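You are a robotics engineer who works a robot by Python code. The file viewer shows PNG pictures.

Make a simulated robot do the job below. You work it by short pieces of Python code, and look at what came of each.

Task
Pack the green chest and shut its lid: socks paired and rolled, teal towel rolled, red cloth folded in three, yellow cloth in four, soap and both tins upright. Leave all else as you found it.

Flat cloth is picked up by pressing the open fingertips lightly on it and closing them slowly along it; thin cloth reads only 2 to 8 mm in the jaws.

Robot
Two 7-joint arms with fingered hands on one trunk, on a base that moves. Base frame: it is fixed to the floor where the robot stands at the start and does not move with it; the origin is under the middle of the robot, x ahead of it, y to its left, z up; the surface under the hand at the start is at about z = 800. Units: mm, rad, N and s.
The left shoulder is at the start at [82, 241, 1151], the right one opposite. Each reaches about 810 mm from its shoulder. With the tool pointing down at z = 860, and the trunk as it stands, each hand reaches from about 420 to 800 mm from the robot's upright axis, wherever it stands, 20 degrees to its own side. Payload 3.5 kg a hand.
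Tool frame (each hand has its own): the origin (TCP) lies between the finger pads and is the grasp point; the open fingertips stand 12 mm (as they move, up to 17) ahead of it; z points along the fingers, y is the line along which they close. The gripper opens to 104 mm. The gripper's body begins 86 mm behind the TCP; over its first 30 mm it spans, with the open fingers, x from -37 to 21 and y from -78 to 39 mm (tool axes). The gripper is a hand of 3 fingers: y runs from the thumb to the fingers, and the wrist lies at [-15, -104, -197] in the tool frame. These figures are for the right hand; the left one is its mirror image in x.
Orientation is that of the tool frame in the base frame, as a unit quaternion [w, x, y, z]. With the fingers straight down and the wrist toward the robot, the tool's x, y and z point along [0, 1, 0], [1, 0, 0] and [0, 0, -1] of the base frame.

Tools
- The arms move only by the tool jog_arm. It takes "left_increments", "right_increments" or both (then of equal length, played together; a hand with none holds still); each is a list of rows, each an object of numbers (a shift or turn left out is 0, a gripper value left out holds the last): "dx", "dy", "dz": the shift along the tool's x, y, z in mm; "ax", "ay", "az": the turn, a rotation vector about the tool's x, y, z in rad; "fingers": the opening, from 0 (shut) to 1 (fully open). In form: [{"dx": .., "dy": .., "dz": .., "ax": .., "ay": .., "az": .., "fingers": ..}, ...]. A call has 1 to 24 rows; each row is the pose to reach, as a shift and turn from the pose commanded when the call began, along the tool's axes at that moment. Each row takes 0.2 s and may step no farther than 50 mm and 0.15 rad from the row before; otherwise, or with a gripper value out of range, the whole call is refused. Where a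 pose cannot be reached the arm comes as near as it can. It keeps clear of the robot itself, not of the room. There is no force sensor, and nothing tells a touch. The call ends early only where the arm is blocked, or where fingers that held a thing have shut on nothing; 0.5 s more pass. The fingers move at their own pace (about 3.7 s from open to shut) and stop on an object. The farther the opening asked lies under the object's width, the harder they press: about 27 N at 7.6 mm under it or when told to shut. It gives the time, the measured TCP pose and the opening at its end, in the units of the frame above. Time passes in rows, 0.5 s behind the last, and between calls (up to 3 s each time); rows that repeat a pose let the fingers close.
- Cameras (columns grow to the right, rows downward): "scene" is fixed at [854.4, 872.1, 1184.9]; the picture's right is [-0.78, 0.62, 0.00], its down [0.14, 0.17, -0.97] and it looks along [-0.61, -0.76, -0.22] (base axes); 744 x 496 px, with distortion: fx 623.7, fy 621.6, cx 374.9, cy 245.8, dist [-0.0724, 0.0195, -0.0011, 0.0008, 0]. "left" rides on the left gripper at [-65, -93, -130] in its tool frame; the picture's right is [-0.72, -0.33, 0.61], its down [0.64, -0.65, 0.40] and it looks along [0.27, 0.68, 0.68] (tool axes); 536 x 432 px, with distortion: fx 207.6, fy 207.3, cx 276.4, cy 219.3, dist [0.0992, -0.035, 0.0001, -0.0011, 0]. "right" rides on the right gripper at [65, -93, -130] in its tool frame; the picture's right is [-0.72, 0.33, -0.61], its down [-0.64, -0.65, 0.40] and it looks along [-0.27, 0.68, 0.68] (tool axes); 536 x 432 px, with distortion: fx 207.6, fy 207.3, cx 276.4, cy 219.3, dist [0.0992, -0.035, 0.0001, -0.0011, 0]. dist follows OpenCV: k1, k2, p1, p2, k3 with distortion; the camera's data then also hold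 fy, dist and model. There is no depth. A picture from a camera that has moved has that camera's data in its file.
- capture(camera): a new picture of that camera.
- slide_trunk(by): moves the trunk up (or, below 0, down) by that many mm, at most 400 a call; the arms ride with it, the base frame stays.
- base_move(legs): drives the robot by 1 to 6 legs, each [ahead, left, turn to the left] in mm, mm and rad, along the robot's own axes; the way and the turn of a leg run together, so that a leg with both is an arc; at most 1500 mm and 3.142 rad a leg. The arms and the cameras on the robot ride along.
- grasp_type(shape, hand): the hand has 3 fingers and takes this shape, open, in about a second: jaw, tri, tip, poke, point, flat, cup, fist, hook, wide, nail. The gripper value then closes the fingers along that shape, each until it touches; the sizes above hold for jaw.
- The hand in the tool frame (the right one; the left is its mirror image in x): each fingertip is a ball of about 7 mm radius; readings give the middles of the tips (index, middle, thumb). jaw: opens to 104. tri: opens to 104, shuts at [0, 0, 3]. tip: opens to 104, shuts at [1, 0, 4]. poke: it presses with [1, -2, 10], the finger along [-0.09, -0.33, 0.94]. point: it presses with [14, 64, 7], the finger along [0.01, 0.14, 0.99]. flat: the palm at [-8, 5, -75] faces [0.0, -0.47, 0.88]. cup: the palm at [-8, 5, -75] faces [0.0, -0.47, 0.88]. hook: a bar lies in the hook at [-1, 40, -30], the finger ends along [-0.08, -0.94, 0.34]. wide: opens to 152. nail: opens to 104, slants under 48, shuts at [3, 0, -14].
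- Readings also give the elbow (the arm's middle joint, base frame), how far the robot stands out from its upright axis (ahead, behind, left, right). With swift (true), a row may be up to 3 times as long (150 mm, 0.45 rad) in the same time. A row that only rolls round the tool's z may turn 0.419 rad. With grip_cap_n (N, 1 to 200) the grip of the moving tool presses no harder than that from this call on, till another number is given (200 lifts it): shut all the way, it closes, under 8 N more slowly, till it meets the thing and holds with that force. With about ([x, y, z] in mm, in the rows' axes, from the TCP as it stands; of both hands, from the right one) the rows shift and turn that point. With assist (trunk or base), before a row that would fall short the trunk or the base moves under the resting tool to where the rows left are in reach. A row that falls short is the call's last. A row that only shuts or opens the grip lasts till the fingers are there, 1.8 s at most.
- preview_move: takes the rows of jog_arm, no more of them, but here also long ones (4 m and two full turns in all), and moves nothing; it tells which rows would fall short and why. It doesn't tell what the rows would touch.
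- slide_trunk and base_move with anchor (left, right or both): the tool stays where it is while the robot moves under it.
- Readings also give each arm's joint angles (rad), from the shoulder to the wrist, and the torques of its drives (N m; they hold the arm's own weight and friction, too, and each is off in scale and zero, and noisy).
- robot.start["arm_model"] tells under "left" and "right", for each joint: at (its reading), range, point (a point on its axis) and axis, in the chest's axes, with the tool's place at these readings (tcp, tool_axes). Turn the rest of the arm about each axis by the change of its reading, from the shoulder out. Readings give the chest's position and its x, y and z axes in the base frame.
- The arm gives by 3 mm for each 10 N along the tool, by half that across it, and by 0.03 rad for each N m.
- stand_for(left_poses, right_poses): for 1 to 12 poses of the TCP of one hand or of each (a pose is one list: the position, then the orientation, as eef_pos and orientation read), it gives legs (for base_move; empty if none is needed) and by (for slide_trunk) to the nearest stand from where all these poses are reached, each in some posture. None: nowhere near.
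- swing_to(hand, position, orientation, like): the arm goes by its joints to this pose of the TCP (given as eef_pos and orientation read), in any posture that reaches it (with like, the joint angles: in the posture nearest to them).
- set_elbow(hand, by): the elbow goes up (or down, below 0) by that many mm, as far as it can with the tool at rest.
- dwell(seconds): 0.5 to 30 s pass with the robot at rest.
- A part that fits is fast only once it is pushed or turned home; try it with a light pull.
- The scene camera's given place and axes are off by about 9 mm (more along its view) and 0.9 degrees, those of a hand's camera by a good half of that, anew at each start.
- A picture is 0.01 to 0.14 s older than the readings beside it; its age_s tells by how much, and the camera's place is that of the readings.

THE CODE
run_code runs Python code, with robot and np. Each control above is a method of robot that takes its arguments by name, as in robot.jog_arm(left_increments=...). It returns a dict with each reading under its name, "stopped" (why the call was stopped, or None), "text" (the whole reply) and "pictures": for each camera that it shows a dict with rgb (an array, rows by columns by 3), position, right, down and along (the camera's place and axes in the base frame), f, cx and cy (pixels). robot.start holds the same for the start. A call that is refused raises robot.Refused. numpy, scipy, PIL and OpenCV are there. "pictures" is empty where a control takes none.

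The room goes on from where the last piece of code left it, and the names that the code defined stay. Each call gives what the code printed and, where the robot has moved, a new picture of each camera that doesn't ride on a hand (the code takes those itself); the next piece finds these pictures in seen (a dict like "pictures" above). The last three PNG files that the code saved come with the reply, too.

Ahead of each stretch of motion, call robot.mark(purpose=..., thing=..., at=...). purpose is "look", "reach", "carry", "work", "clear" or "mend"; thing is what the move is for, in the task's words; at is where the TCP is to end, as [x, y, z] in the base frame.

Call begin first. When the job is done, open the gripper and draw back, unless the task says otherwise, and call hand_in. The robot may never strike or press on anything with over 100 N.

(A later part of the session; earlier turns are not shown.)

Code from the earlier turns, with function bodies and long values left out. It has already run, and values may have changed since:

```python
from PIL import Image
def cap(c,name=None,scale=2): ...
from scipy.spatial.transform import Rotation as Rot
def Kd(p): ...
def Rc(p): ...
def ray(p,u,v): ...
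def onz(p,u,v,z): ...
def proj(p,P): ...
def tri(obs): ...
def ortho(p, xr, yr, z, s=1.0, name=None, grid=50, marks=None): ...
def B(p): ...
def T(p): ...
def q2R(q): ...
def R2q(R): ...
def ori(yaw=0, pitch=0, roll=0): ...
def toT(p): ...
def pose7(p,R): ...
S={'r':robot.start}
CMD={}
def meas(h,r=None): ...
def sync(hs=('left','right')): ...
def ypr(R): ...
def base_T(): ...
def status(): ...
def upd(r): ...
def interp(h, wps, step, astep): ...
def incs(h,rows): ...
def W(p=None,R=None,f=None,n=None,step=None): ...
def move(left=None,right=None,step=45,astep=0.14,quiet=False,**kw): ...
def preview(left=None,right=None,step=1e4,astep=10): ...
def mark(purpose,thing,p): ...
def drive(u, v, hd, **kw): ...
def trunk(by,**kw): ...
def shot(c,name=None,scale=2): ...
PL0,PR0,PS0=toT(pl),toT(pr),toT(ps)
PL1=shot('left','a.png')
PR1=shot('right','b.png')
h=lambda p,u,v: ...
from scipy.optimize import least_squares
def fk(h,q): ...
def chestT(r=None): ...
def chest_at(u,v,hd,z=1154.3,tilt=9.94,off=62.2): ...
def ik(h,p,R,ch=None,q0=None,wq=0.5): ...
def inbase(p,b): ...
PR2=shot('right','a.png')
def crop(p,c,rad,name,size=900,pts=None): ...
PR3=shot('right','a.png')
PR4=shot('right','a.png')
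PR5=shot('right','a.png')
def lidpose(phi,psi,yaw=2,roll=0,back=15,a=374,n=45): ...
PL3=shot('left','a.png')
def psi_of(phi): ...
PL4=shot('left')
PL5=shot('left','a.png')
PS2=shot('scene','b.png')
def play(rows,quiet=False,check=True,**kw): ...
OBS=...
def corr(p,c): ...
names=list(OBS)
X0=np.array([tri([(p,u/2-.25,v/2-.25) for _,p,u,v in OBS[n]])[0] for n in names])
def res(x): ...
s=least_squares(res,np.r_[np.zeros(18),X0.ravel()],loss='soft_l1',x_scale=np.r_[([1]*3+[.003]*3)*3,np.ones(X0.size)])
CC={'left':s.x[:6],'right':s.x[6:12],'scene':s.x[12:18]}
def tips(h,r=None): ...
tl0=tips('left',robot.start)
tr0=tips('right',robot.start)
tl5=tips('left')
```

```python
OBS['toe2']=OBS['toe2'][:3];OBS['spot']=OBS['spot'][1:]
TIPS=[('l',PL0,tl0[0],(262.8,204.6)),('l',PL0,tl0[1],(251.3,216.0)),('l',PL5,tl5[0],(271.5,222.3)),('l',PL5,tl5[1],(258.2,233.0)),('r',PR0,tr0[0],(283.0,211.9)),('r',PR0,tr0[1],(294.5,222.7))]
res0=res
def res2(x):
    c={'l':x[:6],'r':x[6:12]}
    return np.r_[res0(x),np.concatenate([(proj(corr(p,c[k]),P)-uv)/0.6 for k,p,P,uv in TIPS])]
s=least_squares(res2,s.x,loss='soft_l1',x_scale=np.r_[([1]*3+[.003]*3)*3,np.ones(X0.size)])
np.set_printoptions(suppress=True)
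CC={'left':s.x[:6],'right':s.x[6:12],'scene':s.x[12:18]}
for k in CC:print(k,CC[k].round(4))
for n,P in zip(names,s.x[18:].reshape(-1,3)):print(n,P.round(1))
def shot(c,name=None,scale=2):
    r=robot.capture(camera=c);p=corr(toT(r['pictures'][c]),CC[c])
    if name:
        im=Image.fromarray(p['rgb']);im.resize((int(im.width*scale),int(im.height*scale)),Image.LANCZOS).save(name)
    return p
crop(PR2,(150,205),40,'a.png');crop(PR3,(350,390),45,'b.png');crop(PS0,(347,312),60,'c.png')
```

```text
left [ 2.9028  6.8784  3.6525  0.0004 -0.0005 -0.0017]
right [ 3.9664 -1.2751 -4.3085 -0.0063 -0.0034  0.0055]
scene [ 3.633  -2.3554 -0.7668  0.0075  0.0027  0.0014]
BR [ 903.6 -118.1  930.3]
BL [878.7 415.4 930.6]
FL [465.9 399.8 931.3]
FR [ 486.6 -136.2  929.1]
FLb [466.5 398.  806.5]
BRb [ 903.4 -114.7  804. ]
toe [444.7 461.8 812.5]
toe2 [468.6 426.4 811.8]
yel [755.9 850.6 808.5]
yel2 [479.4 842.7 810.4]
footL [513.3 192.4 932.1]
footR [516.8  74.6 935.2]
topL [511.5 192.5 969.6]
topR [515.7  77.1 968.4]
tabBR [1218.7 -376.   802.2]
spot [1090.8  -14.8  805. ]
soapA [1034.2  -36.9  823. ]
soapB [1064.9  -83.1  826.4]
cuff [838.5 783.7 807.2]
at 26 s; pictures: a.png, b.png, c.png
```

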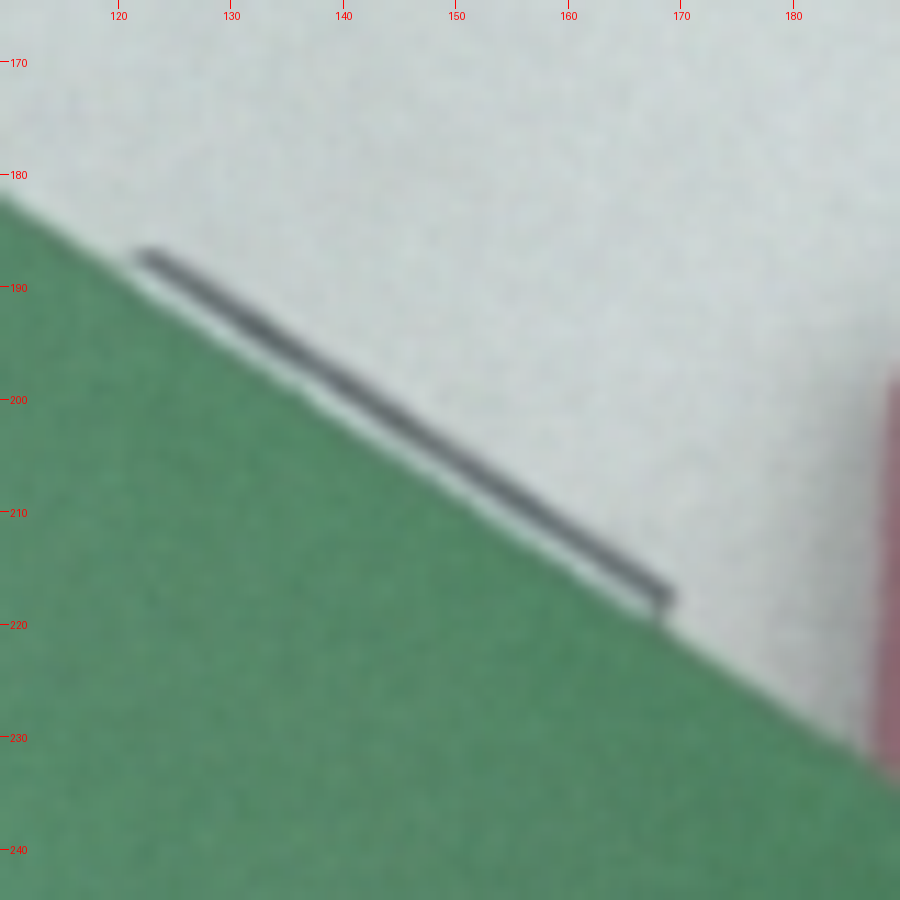

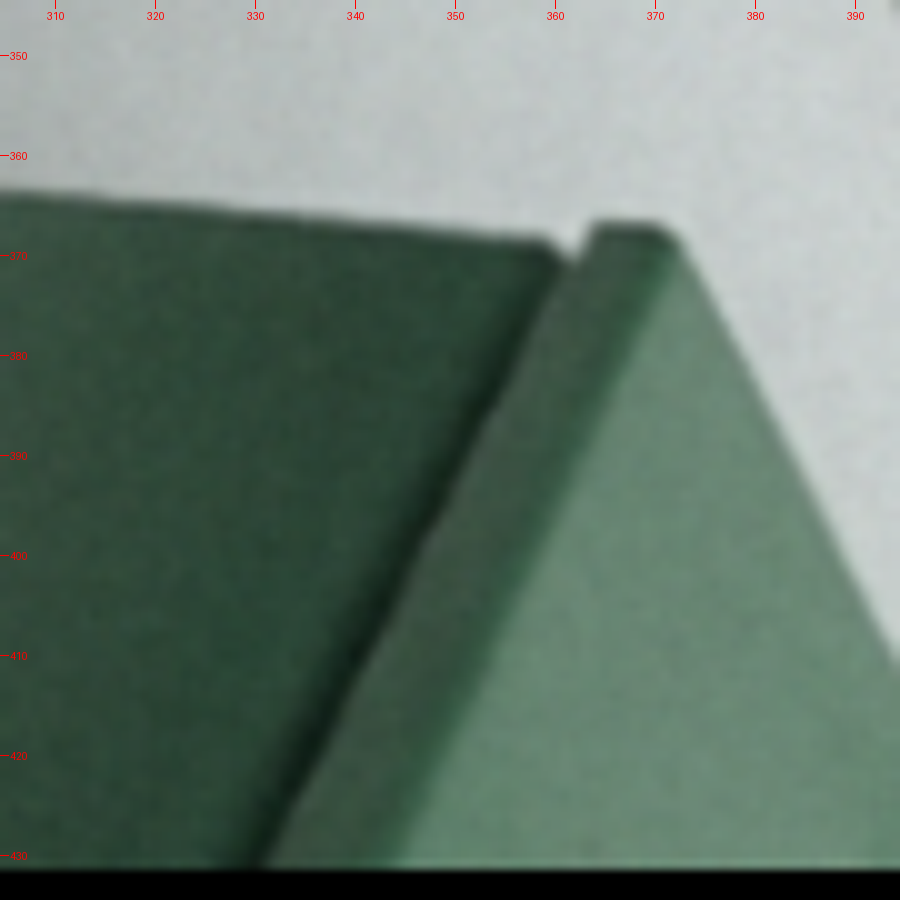

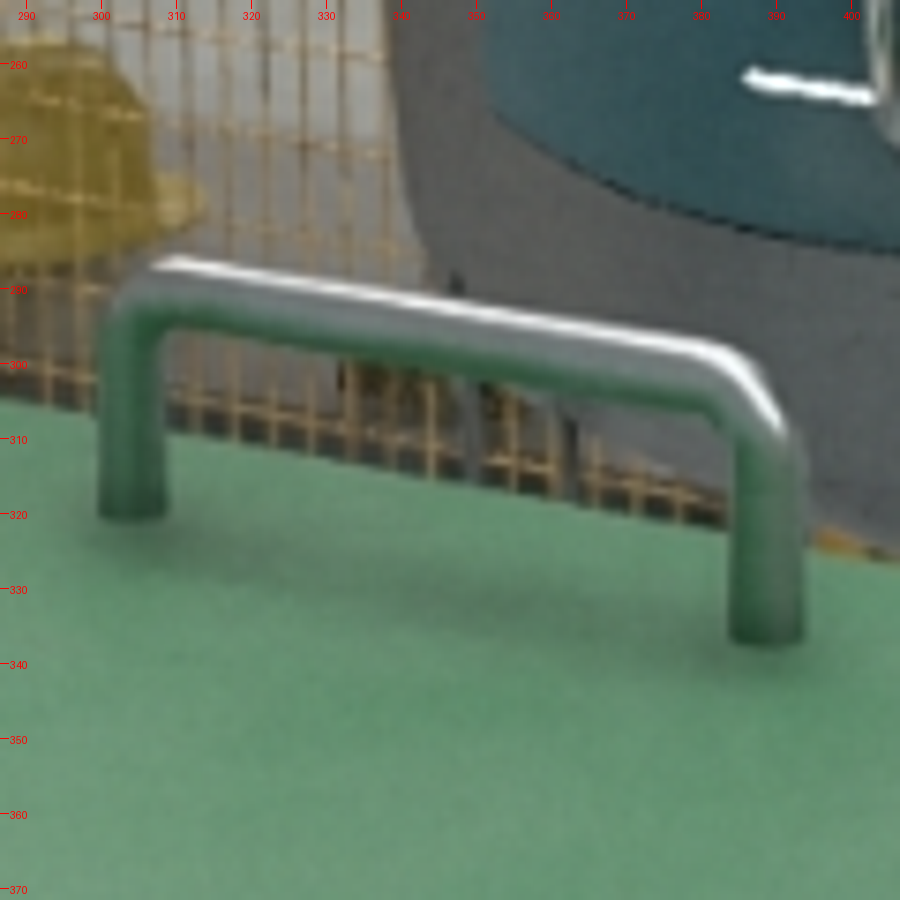

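```python
HG=np.array([893,151.,924]);YW=2.4
def lidbar(phi,a=379.5,n=46): return HG+Rot.from_euler('z',YW,degrees=True).as_matrix()@Rot.from_euler('y',phi,degrees=True).as_matrix()@np.array([-a,0,n])
def lidpose(phi,psi,back=17):
    R=ori(YW,psi-phi,0);return lidbar(phi)+R[:,2]*back+R[:,0]*-2,R
p,R=lidpose(0,6);print(p)
mark('reach','lid handle',p)
move(left=[W([575,150,1150],ori(-10,4),f=0.38),W(p-R[:,2]*55,R)])
PL6=shot('left');PS2=shot('scene')
bar=[lidbar(0)+np.array([-0.042,1,0])*t for t in(-50,-25,0,25,50)]
crop(PL6,(300,260),110,'a.png',900,bar);crop(PS2,(347,280),90,'b.png',900,bar+list(tips('left')))
```

```text
[515.69206244 133.18435611 953.09312778]
PREVIEW (N=7,k=1): left hand would fall short: row 1 (row 1: joint 4 at its end (1 is at the shoulder); short by 11.0 mm and 0.017 rad; another posture of the arm reaches the last pose; with assist the robot looks for a place from which the rows are in reach)
left fingertips at the last pose, as now bent (base frame): [[468.0, 305.0, 1008.0], [462.0, 321.0, 1008.0], [405.0, 286.0, 1002.0]]
Traceback (most recent call last):
  File "code20", line 8, in <module>
    move(left=[W([575,150,1150],ori(-10,4),f=0.38),W(p-R[:,2]*55,R)])
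    ~~~~^^^^^^^^^^^^^^^^^^^^^^^^^^^^^^^^^^^^^^^^^^^^^^^^^^^^^^^^^^^^^
  File "code4", line 69, in move
    return play(rows,quiet,**kw)
  File "code17", line 12, in play
    print('PREVIEW (N=%d,k=%d):'%(N,k),t);raise RuntimeError('would fall short')
                                          ^^^^^^^^^^^^^^^^^^^^^^^^^^^^^^^^^^^^^^
RuntimeError: would fall short
at 26 s; pictures: scene
```

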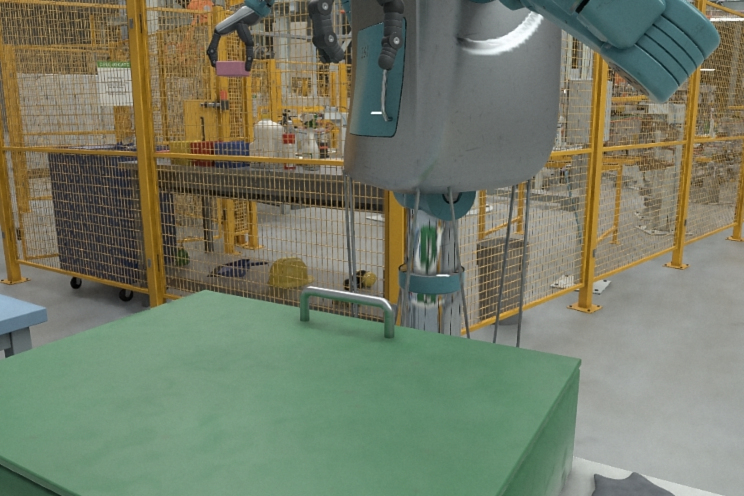

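```python
move(left=[W([600,150,1150],ori(-10,2),f=0.38),W([560,133,1060],ori(0,4)),W(p-R[:,2]*55,R)])
PL6=shot('left');PS2=shot('scene')
bar=[lidbar(0)+np.array([-0.042,1,0])*t for t in(-50,-25,0,25,50)]
crop(PL6,(300,260),110,'a.png',900,bar);crop(PS2,(347,280),90,'b.png',900,bar+list(tips('left')))
```

```text
t 28.3 stopped None base [ 72.5  24.4 -34.6] chest [  78.   20. 1405.] trunk [-499.0, 255.0]
  left [ 508.7  132.6 1007.9] [ 2.4  5.7 -0. ] w 39.8 err [-1.2 -0.3  0.1] elb [ 292.  407. 1185.] q [-0.38  0.75 -0.27  2.38 -0.19 -1.5   1.31]
  right [  -1.3 -538.4 1289.8] [-60.   -0.   -0.1] w 51.1 err [0.  0.1 0.1] elb [-307. -312. 1484.] q [ 1.19  2.24 -1.03  2.34 -1.66  1.03 -2.42]
at 28 s; pictures: scene, a.png, b.png
```

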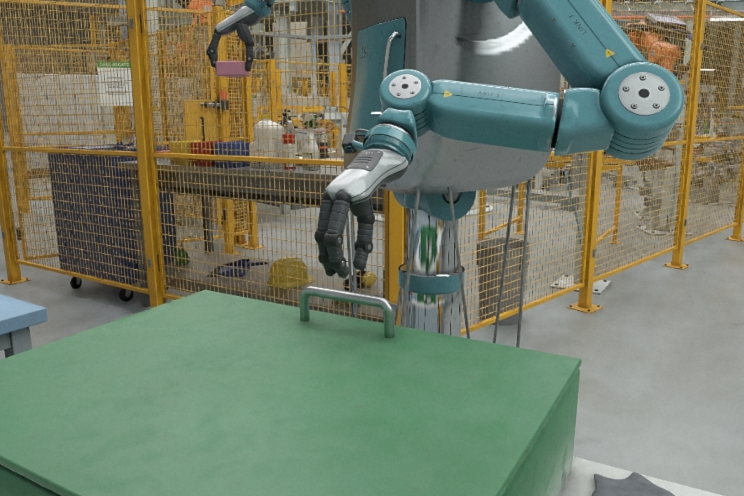

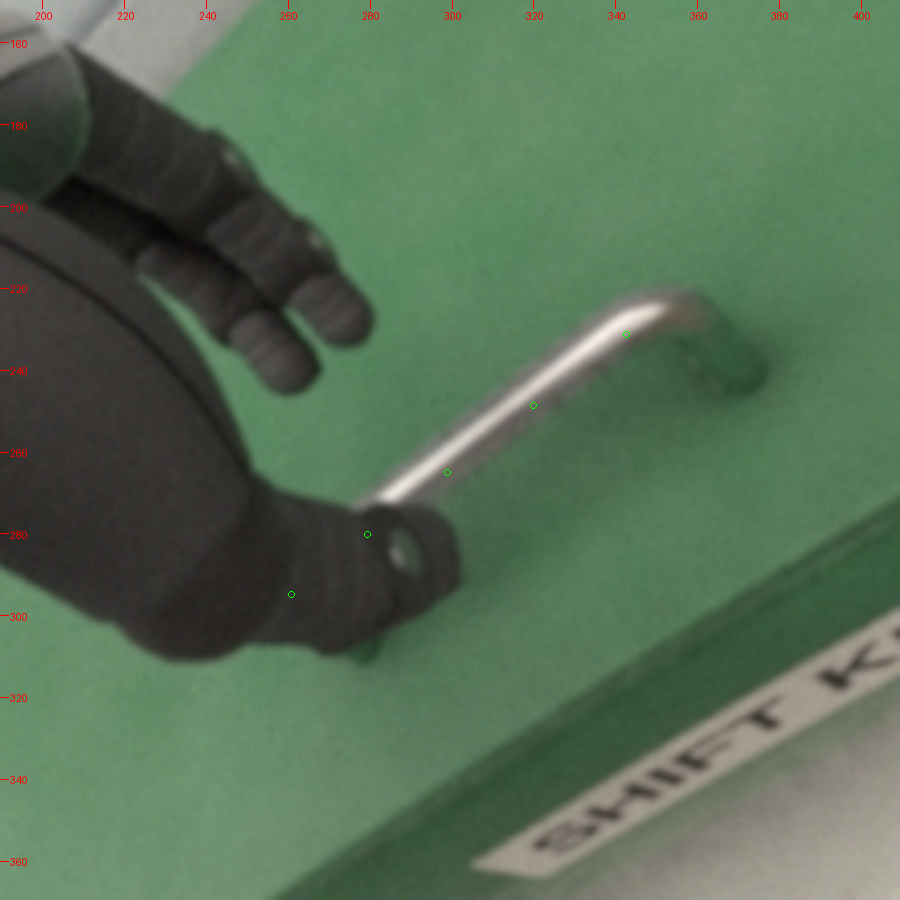

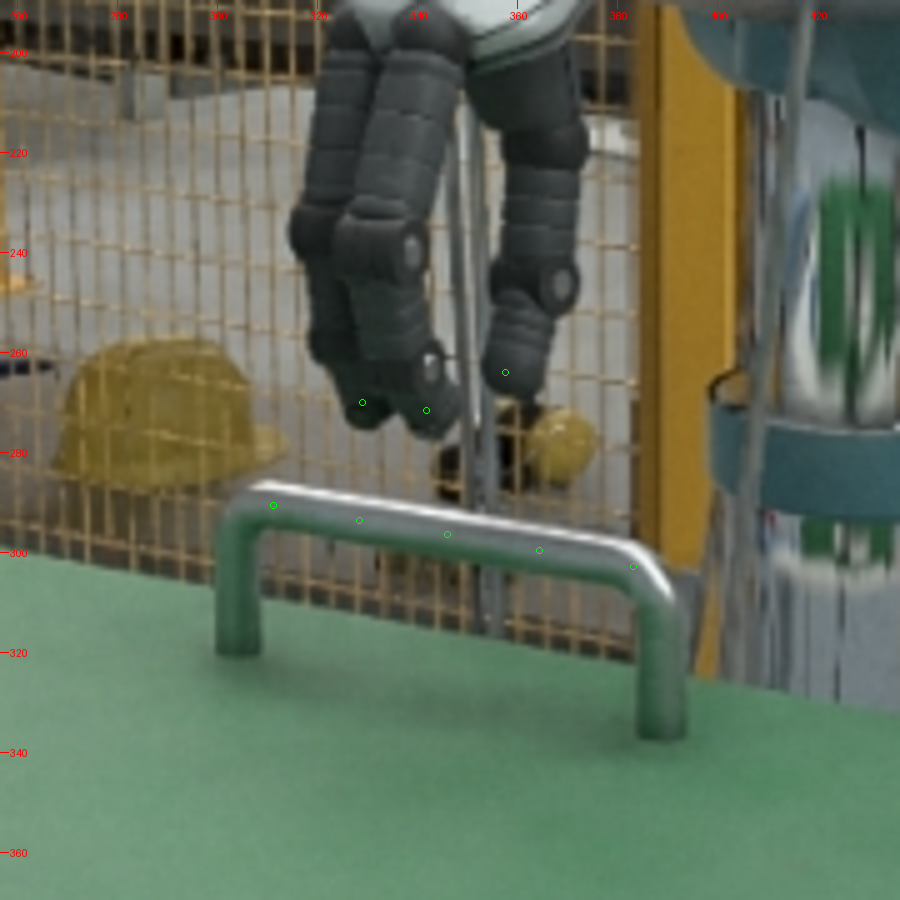

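```python
def lidbar(phi,a=378,n=46.5): return HG+Rot.from_euler('z',YW,degrees=True).as_matrix()@Rot.from_euler('y',phi,degrees=True).as_matrix()@np.array([-a,0,n])
def psi_of(phi): return 6+(74-6)*min(1,phi/78)
p,R=lidpose(0,6)
move(left=[W(p,R,n=3),W(f=0,n=1)],grip_cap_n=200)
PL6=shot('left');PS2=shot('scene')
crop(PL6,(280,260),80,'a.png',900);crop(PS2,(347,280),70,'b.png',900)
print(S['r']['left_fingertips'])
preview(left=[W(*lidpose(a,psi_of(a))) for a in range(5,81,5)]);
```

```text
t 31.4 stopped None base [ 72.4  24.4 -34.6] chest [  78.   20. 1405.] trunk [-499.0, 255.0]
  left [516.7 132.9 953.8] [ 2.4  5.6 -0.1] w 0.0 err [-0.5 -0.3  0.2] elb [ 281.  397. 1174.] q [-0.37  0.69 -0.32  2.19 -0.26 -1.33  1.35]
  right [  -1.3 -538.5 1289.7] [-60.   -0.   -0.1] w 51.1 err [0. 0. 0.] elb [-307. -312. 1484.] q [ 1.19  2.24 -1.03  2.34 -1.66  1.03 -2.42]
[[-6.0, 6.5, 3.5], [10.9, 4.4, 4.7], [0.2, -5.7, 3.3]]
every row is in reach
left fingertips at the last pose, as now bent (base frame): [[778.0, 433.0, 1282.0], [768.0, 447.0, 1282.0], [764.0, 433.0, 1284.0]]
at 31 s; pictures: scene, a.png, b.png
```

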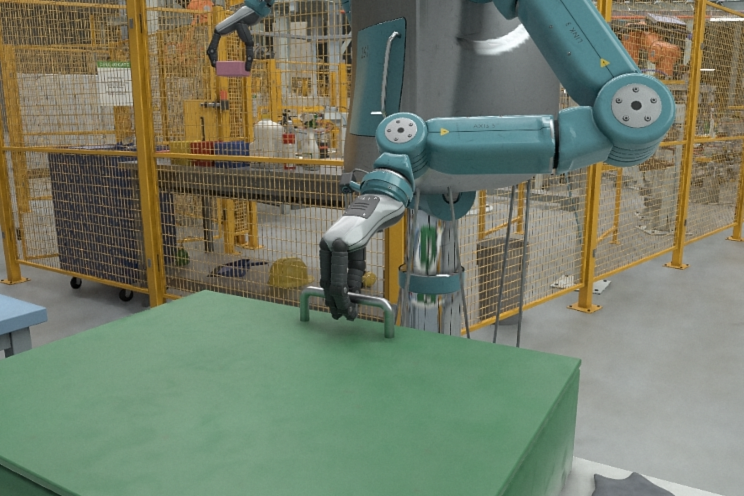

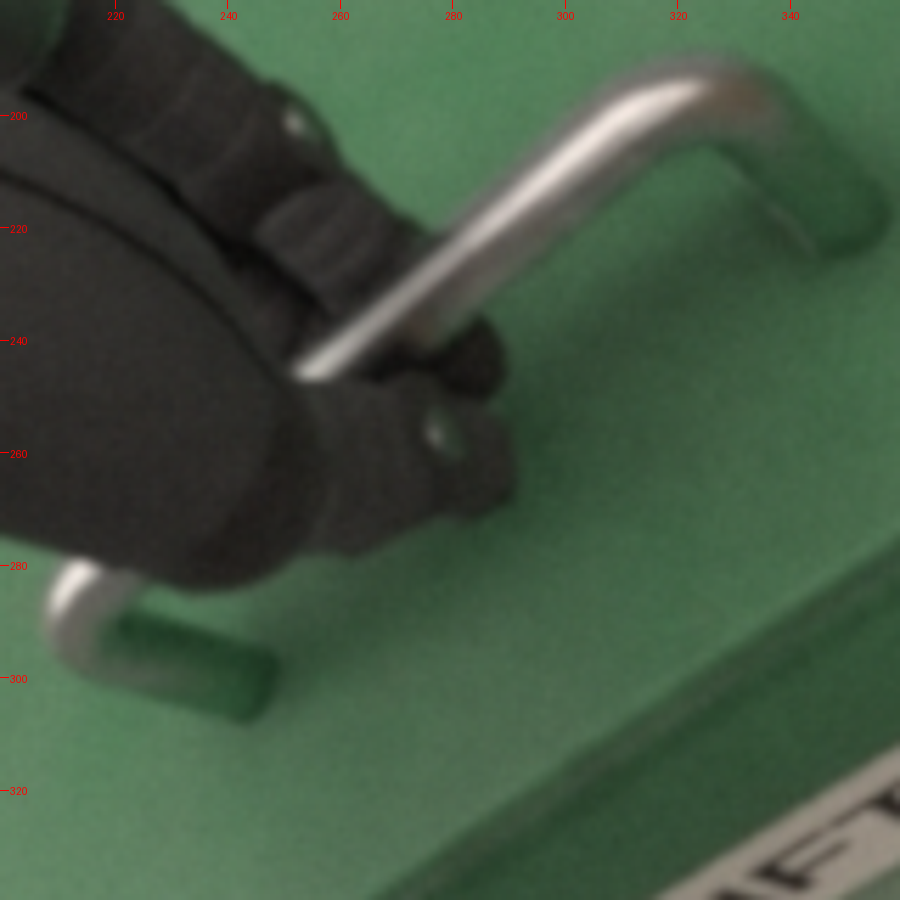

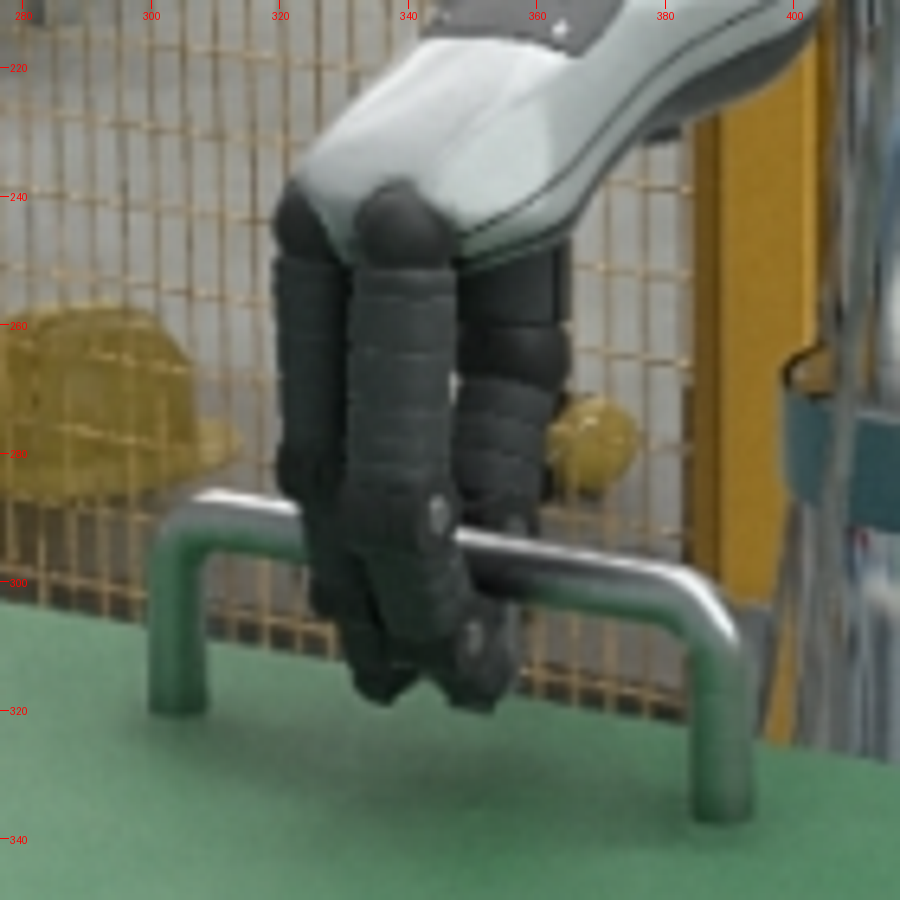

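```python
mark('work','chest lid',lidpose(78,74,13)[0])
move(left=[W(*lidpose(a,psi_of(a),13),n=1) for a in (1,3,6,10,14,18,22,26,30,34,37,40)])
PL6=shot('left','a.png');PS2=shot('scene')
print(S['r']['left_fingertips'],S['r']['left_joint torques'])
crop(PS2,lidbar(40),90,'b.png',900,[lidbar(40)+np.array([-0.042,1,0])*t for t in(-50,-25,0,25,50)])
```

```text
t 34.4 stopped None base [ 72.5  24.3 -34.6] chest [  79.   20. 1406.] trunk [-499.0, 255.0]
  left [ 634.7  137.6 1190. ] [ 2.6  0.5 -0.1] w 0.0 err [ 0.9 -0.5  0.4] elb [ 431.  374. 1251.] q [ 0.29  0.98 -0.04  2.25  0.59 -1.86  1.05]
  right [  -0.6 -538.7 1289.8] [-60.   -0.   -0.1] w 51.1 err [ 0.7 -0.2  0.1] elb [-307. -312. 1485.] q [ 1.19  2.24 -1.04  2.34 -1.66  1.03 -2.42]
[[-7.0, 4.5, 4.3], [12.3, -2.7, 1.7], [0.1, -1.1, 1.0]] [9.46, 9.66, 8.25, 3.93, -1.53, 0.75, 0.01]
at 34 s; pictures: scene, a.png, b.png
```

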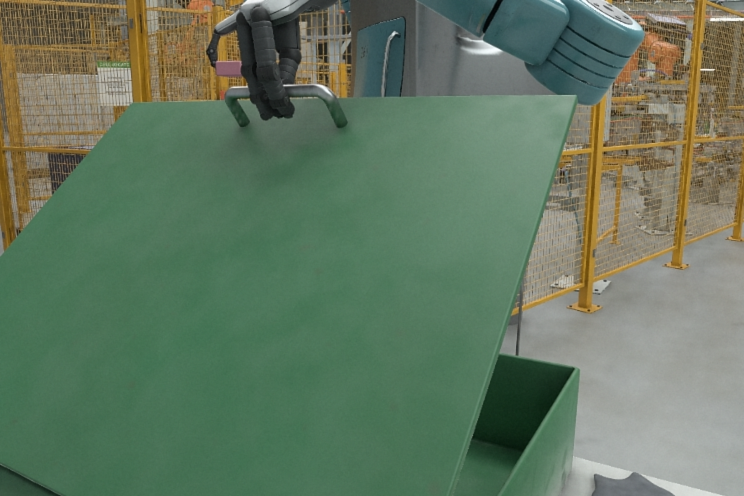

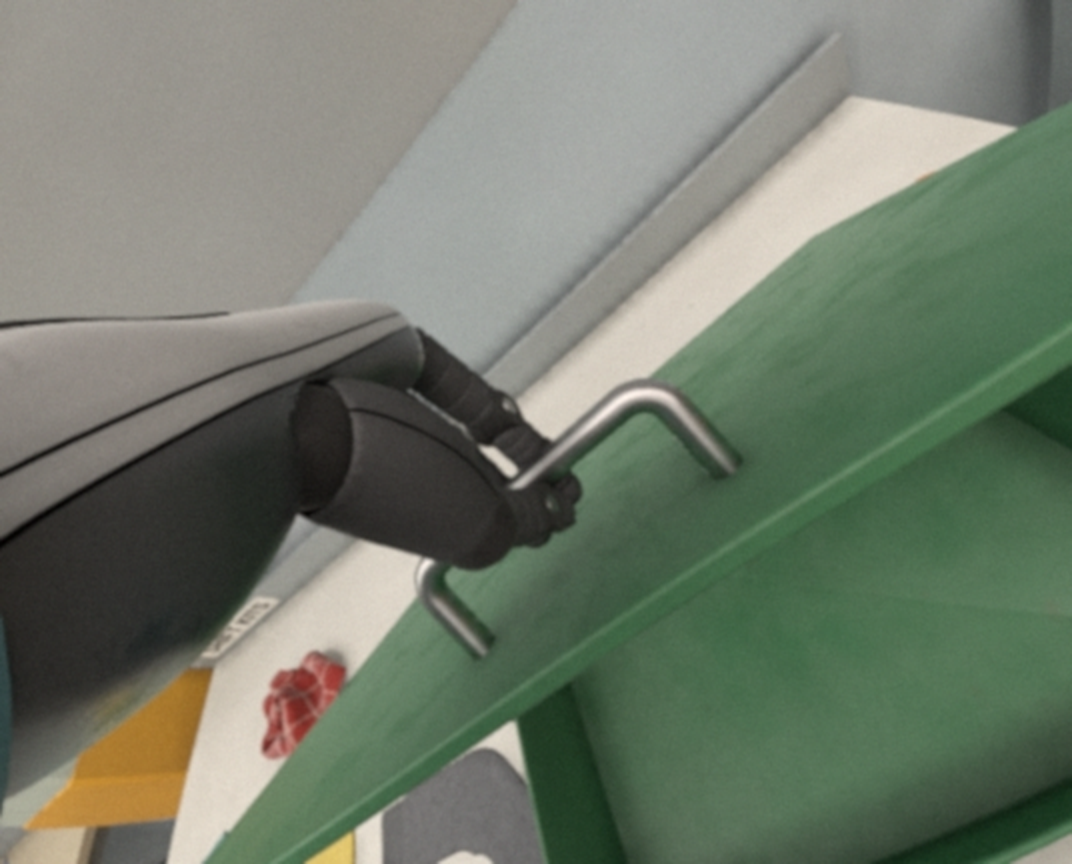

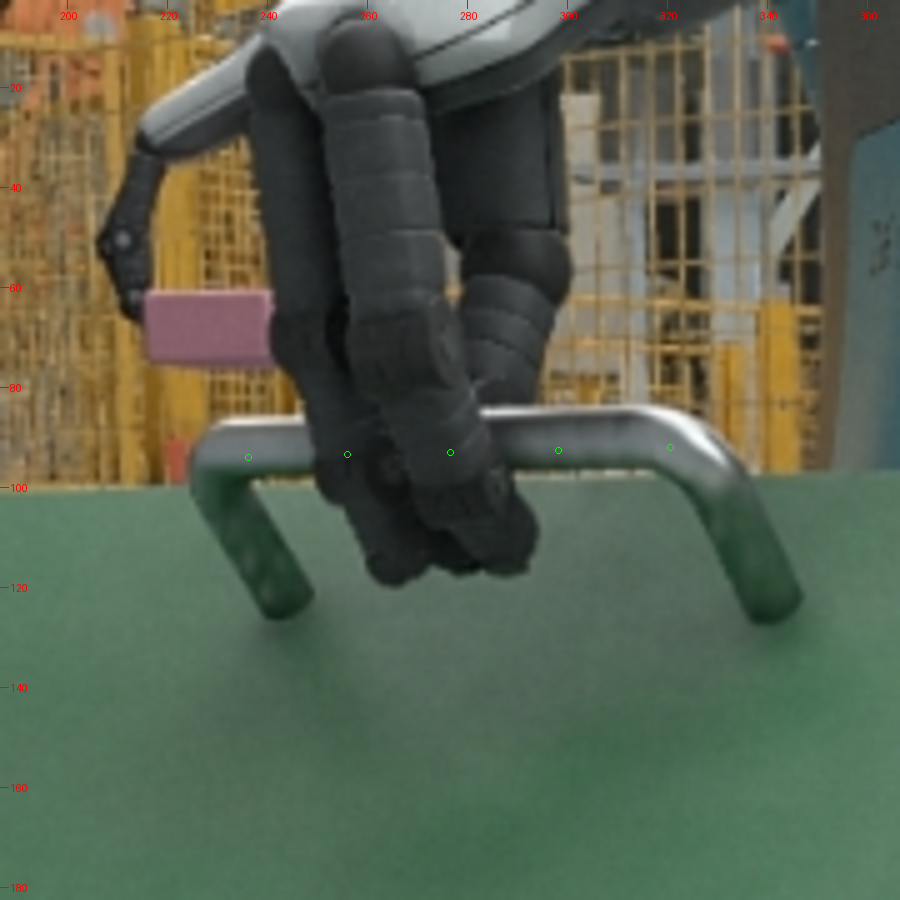

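```python
move(left=[W(*lidpose(a,psi_of(a),15),n=1) for a in (43,47,52,57,62,67,71,74,76)])
PL7=shot('left','a.png')
print(S['r']['left_fingertips'],S['r']['left_joint torques'])
q=np.array(S['r']['left_joint angles']);b0=base_T()
for st2 in[(245,-30,-48),(245,-40,-55)]:
    p,R=lidpose(76,psi_of(76),15);qq=q
    for t in np.linspace(0,1,5):
        ch=chest_at(*(b0*(1-t)+np.array(st2)*t),z=1405,tilt=1.3,off=7);qq,e,pts=ik('left',p,R,ch,qq);print('  >',round(e,1),qq.round(2),pts[3].round())
    for phi in(90,100,105):
        p,R=lidpose(phi,76,15);qq,e,pts=ik('left',p,R,ch,qq);print('  ',phi,round(e,1),qq.round(2),pts[3].round())
```

```text
t 36.7 stopped None base [ 72.5  24.4 -34.6] chest [  79.   20. 1405.] trunk [-499.0, 255.0]
  left [ 846.6  146.5 1287.3] [ 2.3 -4.4  0.2] w 0.0 err [ 0.8 -0.5  0.2] elb [ 528.  250. 1360.] q [ 1.28  0.78 -0.44  1.01  0.52 -1.62  0.42]
  right [  -0.9 -538.7 1289.6] [-60.   -0.   -0.1] w 51.1 err [ 0.3 -0.2 -0.1] elb [-307. -312. 1484.] q [ 1.19  2.24 -1.03  2.34 -1.66  1.03 -2.42]
[[-6.3, 5.2, 3.7], [11.0, -4.0, 1.2], [0.1, -1.1, 1.0]] [15.71, 6.17, 4.83, 4.91, -1.1, 1.19, -0.02]
  > 0.0 [ 1.26  0.79 -0.43  1.04  0.53 -1.62  0.43] [ 527.  253. 1357.]
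  > 0.0 [ 0.99  1.   -0.27  1.42  0.65 -1.76  0.56] [ 561.  284. 1331.]
  > 0.0 [ 0.62  1.12  0.08  1.71  0.74 -1.87  0.65] [ 590.  301. 1314.]
  > 0.0 [ 0.2   1.12  0.55  1.95  0.79 -1.99  0.68] [ 618.  302. 1293.]
  > 0.0 [-0.37  1.12  1.09  2.15  0.96 -1.99  0.79] [ 632.  321. 1299.]
   90 0.0 [-0.42  1.45  0.91  1.55  1.16 -1.72  0.67] [ 673.  306. 1384.]
   100 0.0 [-0.86  1.84  0.93  0.86  1.59 -1.5   0.38] [ 714.  234. 1457.]
   105 10.8 [-1.13  2.2   0.07  0.23  2.74 -1.42 -0.01] [ 740.  142. 1451.]
  > 0.0 [ 1.26  0.79 -0.43  1.04  0.53 -1.62  0.43] [ 527.  253. 1357.]
  > 0.0 [ 0.93  1.05 -0.22  1.45  0.68 -1.76  0.57] [ 563.  286. 1331.]
  > 0.0 [ 0.46  1.06  0.36  1.75  0.65 -1.95  0.55] [ 596.  276. 1292.]
  > 0.0 [-0.16  1.11  0.96  1.99  0.83 -1.99  0.65] [ 615.  294. 1290.]
  > 0.0 [-0.67  0.97  1.48  2.18  1.   -1.99  0.7 ] [ 622.  303. 1291.]
   90 0.0 [-0.7   1.26  1.36  1.61  1.05 -1.85  0.56] [ 677.  278. 1351.]
   100 0.0 [-0.83  1.58  1.24  0.96  1.27 -1.67  0.35] [ 721.  226. 1417.]
   105 3.5 [-1.07  1.97  0.75  0.2   1.98 -1.52 -0.02] [ 753.  125. 1447.]
at 37 s; pictures: scene, a.png
```

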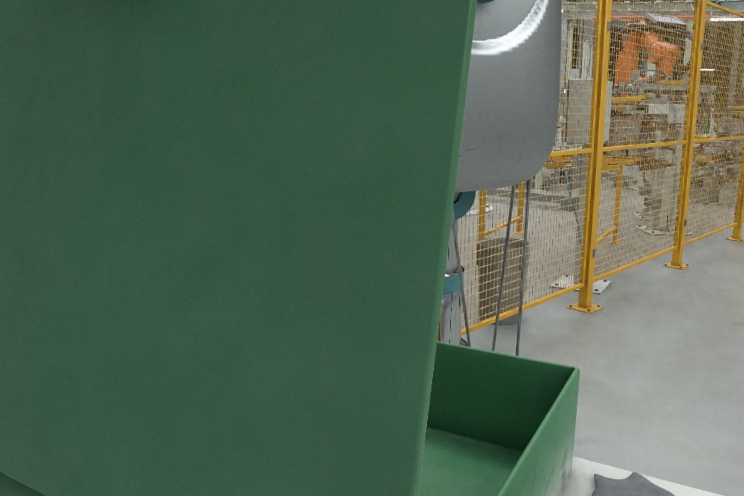

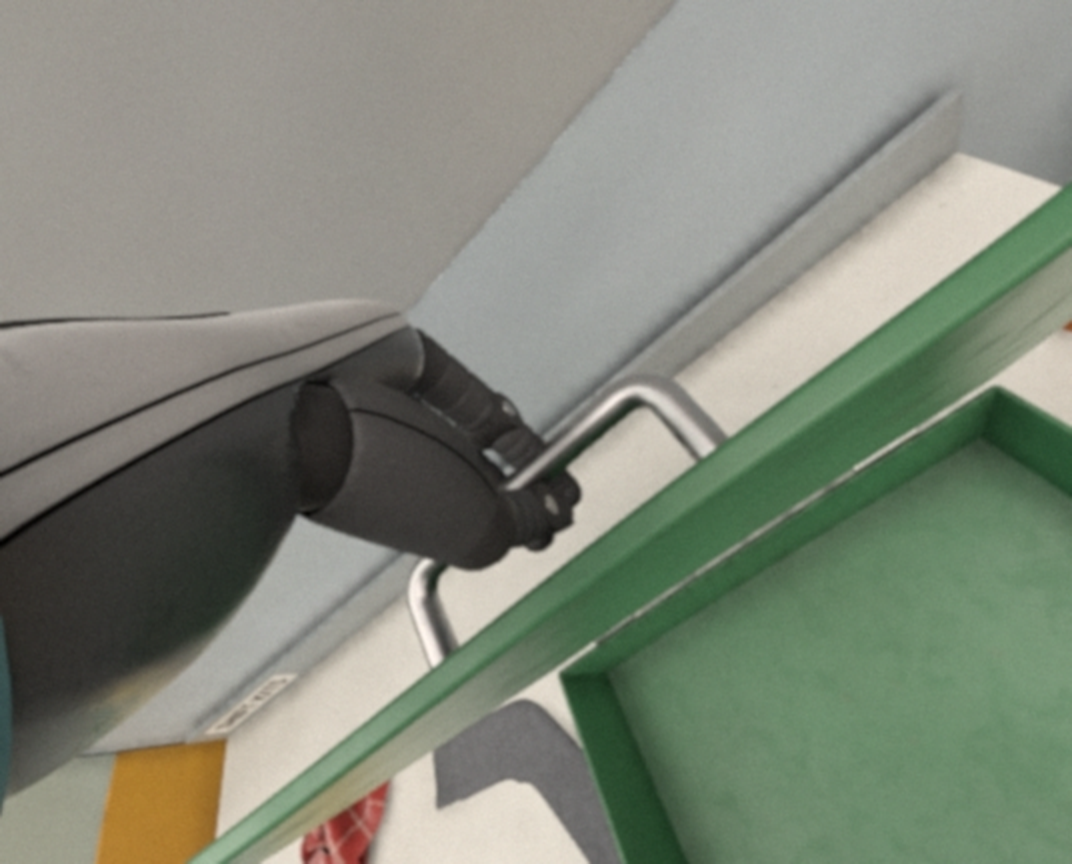

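```python
mark('work','chest lid',lidpose(100,82,15)[0])
drive(235,-15,-47,anchor='left')
move(left=[W(*lidpose(a,b,15),n=1) for a,b in ((79,73),(83,75),(87,77),(90,79),(93,80),(95,81))])
PL7=shot('left','a.png')
print(S['r']['left_fingertips'],S['r']['left_joint torques'])
```

```text
t 41.5 stopped None base [235.2  -6.5 -46.4] chest [ 239.  -16. 1405.] trunk [-499.0, 255.0]
  left [ 845.2  155.5 1287.2] [ 3.  -3.8  0.2] w 0.0 err [0. 0. 0.] elb [ 635.  328. 1297.] q [-0.11  1.14  0.83  2.1   0.9  -2.01  0.79]
  right [  46.  -546.3 1289.5] [-71.9  -0.   -0.1] w 51.1 err [0. 0. 0.] elb [-206. -260. 1485.] q [ 1.19  2.24 -1.03  2.34 -1.66  1.03 -2.42]
t 43.2 stopped None base [235.3  -6.5 -46.4] chest [ 240.  -14. 1405.] trunk [-499.0, 255.0]
  left [ 970.2  156.4 1283.2] [  2.7 -14.   -0.2] w 0.0 err [1.6 4.2 1.2] elb [ 672.  303. 1462.] q [-0.32  1.77  0.43  1.29  1.49 -1.37  0.67]
  right [  46.  -544.5 1290.2] [-71.9  -0.   -0.1] w 51.1 err [0.  1.8 0.7] elb [-206. -260. 1484.] q [ 1.19  2.24 -1.03  2.34 -1.66  1.03 -2.42]
[[-6.3, 5.2, 3.7], [10.9, -3.5, 1.4], [-0.4, 0.1, -0.4]] [9.4, 15.36, 8.92, 1.29, 0.46, 1.59, 0.18]
at 43 s; pictures: scene, a.png
```

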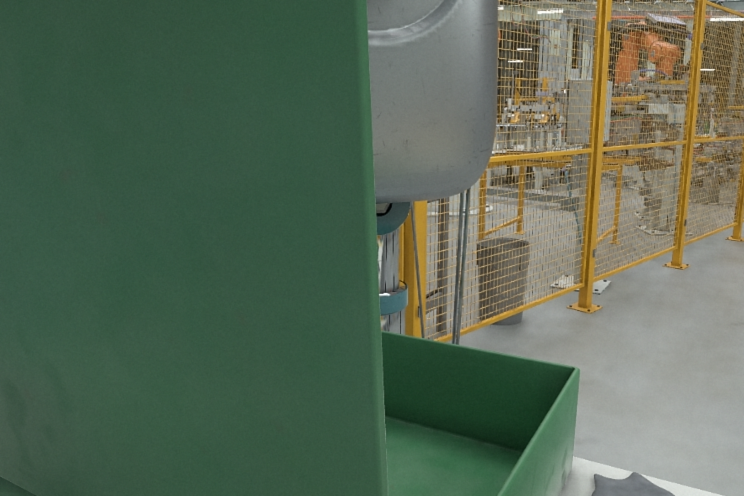

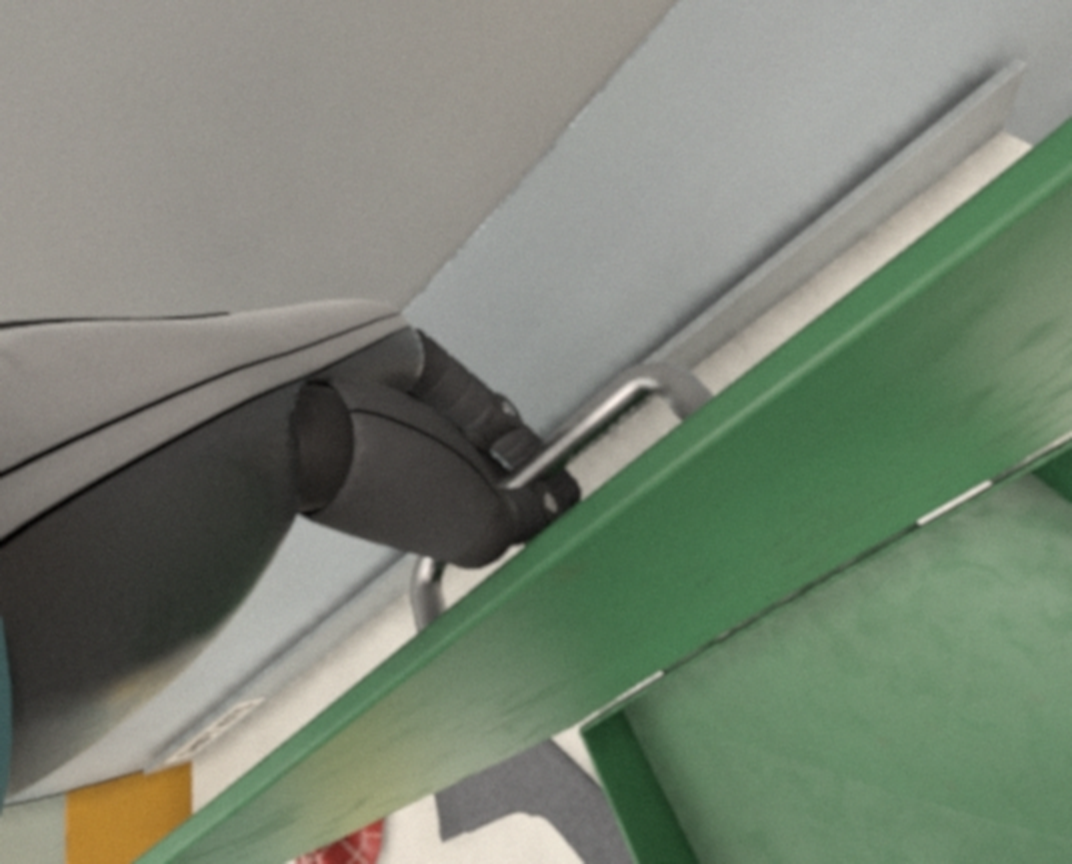

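```python
OFF=np.array([0,5,0.])
for a,b in((99,82),(103,83)):
    p,R=lidpose(a,b,15)
    move(left=[W(p+OFF,R,n=2)],quiet=True)
    e=meas('left')[0]-CMD['left'][0]
    print(a,e.round(1),S['r']['left_fingertips'],S['r']['left_joint torques'],T(S['r']['chest position']).round(1))
    if e[0]<-2:break
PL7=shot('left','a.png');status()
```

```text
99 [ 0.4 -0.4  1.8] [[-6.3, 5.2, 3.7], [12.2, -3.9, 1.6], [1.0, 0.5, 0.0]] [9.44, 13.18, 6.37, -1.52, -0.53, 0.68, 0.02] [ 239.6  -15.4 1404.8]
103 [-2.9 -0.3  4.1] [[-5.6, 2.8, 3.4], [11.2, -4.9, 0.4], [1.0, -0.8, 1.2]] [9.9, 8.53, 3.5, -3.27, -0.94, 2.99, 0.23] [ 237.2  -15.6 1404.9]
t 45.1 stopped None base [235.1  -6.4 -46.4] chest [ 237.  -16. 1405.] trunk [-499.0, 255.0]
  left [1015.3  159.  1271.9] [  2.5 -19.8   0. ] w 0.0 err [-2.9 -0.3  4.1] elb [ 709.  216. 1480.] q [-0.89  2.06  0.58  0.67  1.97 -1.28  0.3 ]
  right [  43.9 -545.7 1289.3] [-71.9  -0.1   0. ] w 51.1 err [-2.   0.5 -0.2] elb [-206. -260. 1484.] q [ 1.19  2.24 -1.03  2.34 -1.66  1.03 -2.42]
at 45 s; pictures: scene, a.png
```

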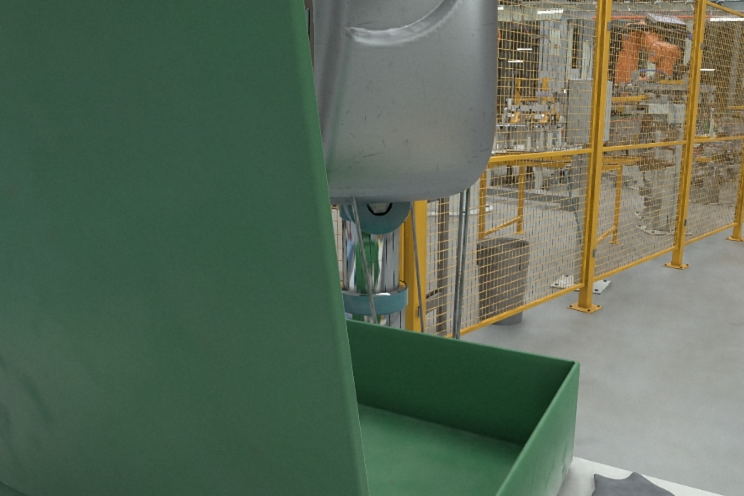

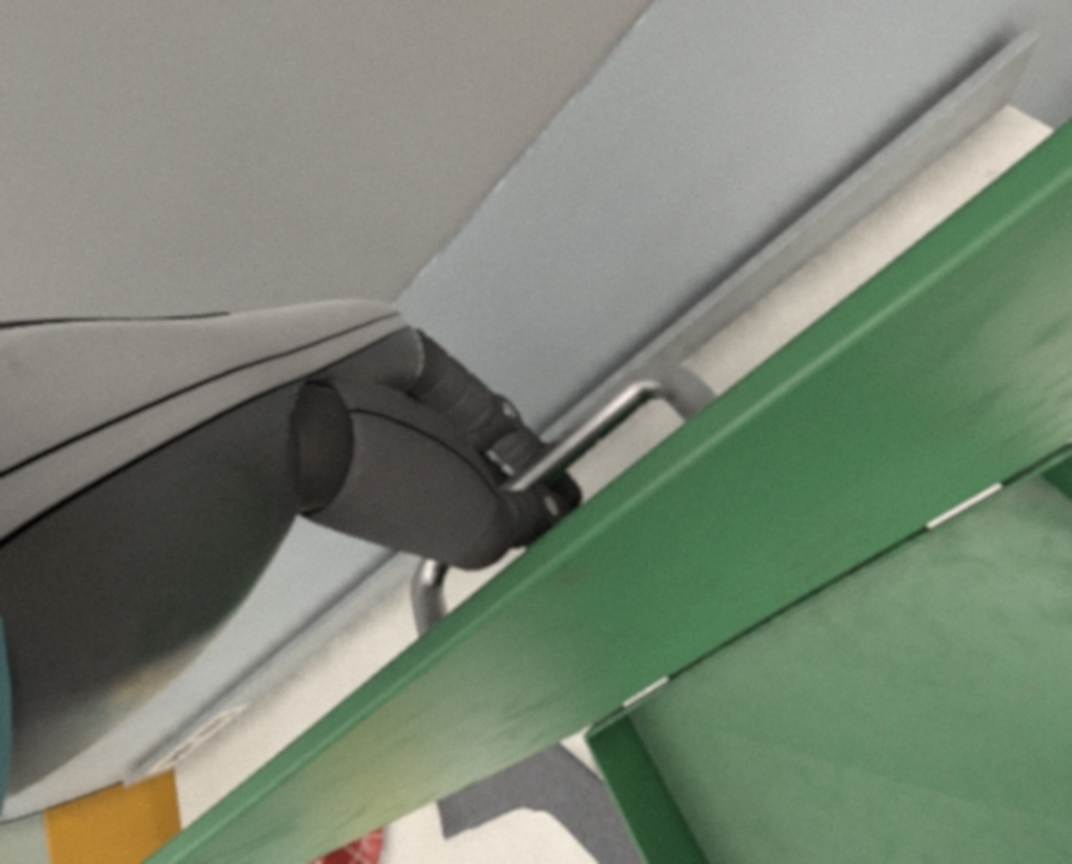

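```python
p,R=lidpose(100.5,81,15);p=p+OFF+[0,0,2]
LIDGRIP=(p.copy(),R.copy())
mark('clear','chest lid',p-R[:,2]*70)
move(left=[W(p,R,n=2),W(f=0.22,n=1)])
PL7=shot('left','a.png');PS3=shot('scene','b.png',1)
preview(left=[W(p-R[:,2]*35,R),W(p-R[:,2]*70,R)]);
```

```text
t 47.3 stopped None base [235.3  -6.5 -46.4] chest [ 239.  -15. 1405.] trunk [-499.0, 255.0]
  left [1002.7  159.3 1274.7] [  2.4 -19.8   0.2] w 26.5 err [ 0.1  0.7 -0.4] elb [ 699.  241. 1486.] q [-0.74  1.99  0.52  0.85  1.87 -1.29  0.4 ]
  right [  45.8 -545.7 1289.8] [-71.9  -0.   -0.1] w 51.1 err [-0.2  0.6  0.3] elb [-206. -260. 1484.] q [ 1.19  2.24 -1.03  2.34 -1.66  1.03 -2.42]
left hand would fall short: row 2 (row 2: the arm is stretched; short by 9.0 mm and 0.0 rad; the last pose is in reach with the trunk moved by 50.0 mm; with assist the robot looks for a place from which the rows are in reach)
left fingertips at the last pose, as now bent (base frame): [[927.0, 499.0, 1331.0], [922.0, 515.0, 1331.0], [888.0, 489.0, 1347.0]]
at 47 s; pictures: scene, a.png, b.png
```

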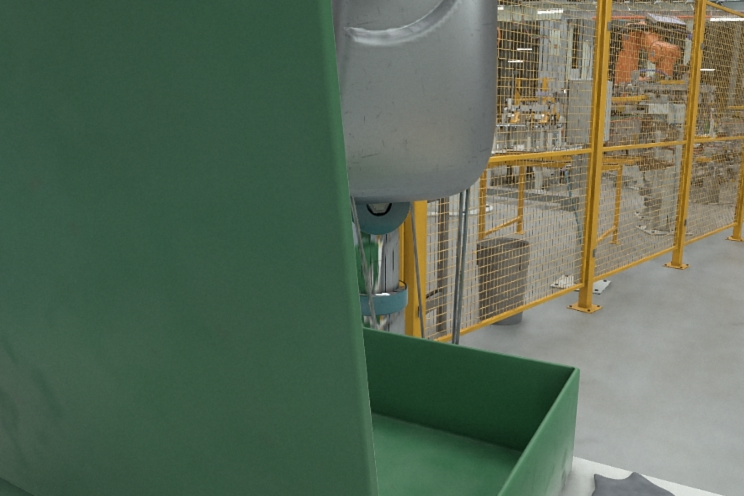

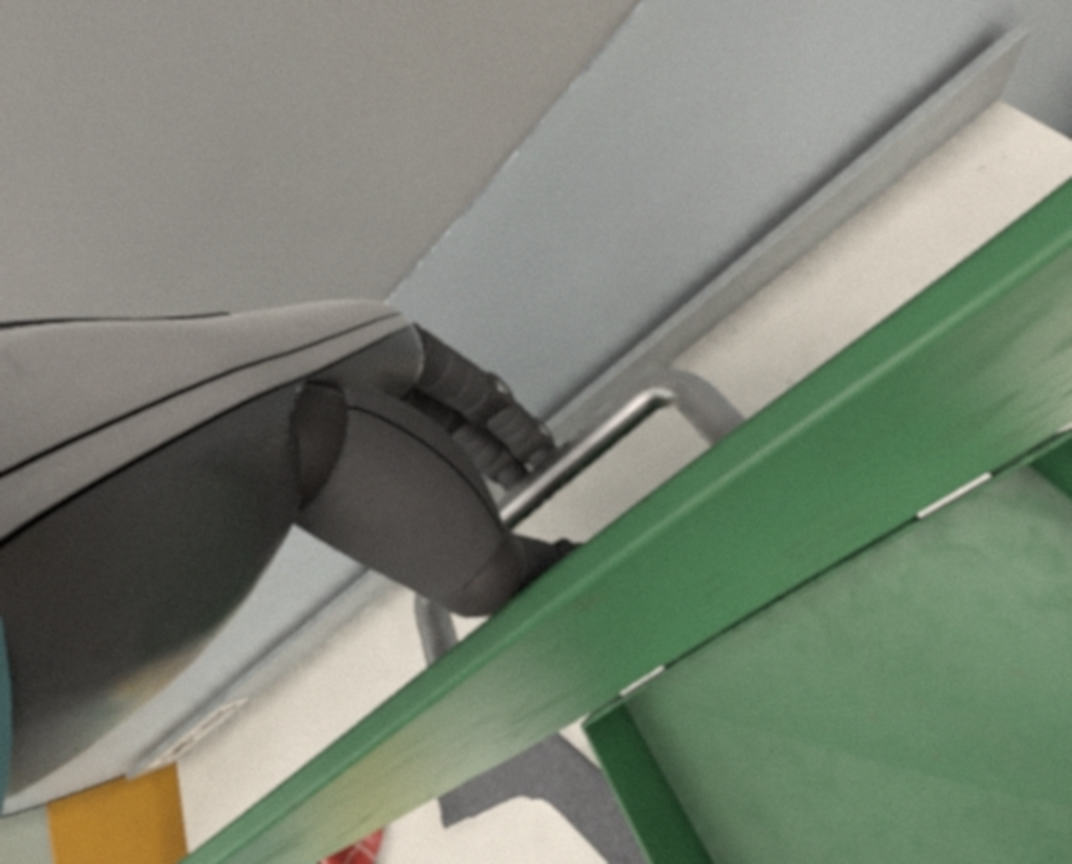

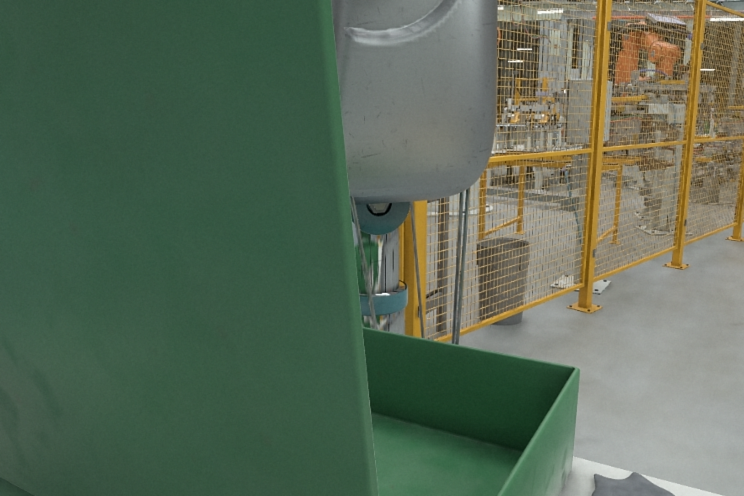

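```python
mark('clear','chest lid',[780,170,1380])
move(left=[W(p-R[:,2]*32,ori(YW,-17),n=2),W([1018,159,1345],ori(YW,-9),n=2),W([1010,159,1372],ori(YW,-3),n=1),W([950,165,1385],ori(-3,0)),W([780,170,1380],ori(-25,0),f=0.6)])
PL8=shot('left','a.png')
```

```text
t 50.3 stopped None base [235.3  -6.5 -46.4] chest [ 239.  -15. 1406.] trunk [-499.0, 255.0]
  left [ 780.3  170.8 1380.5] [-24.9   0.2   0.1] w 62.0 err [0.3 0.8 0.5] elb [ 618.  362. 1342.] q [-0.46  1.24  1.49  2.14  1.41 -2.01  0.47]
  right [  45.7 -545.6 1289.7] [-71.9  -0.   -0.1] w 51.1 err [-0.3  0.6  0.2] elb [-206. -260. 1486.] q [ 1.19  2.24 -1.04  2.34 -1.66  1.03 -2.42]
at 50 s; pictures: scene, a.png
```

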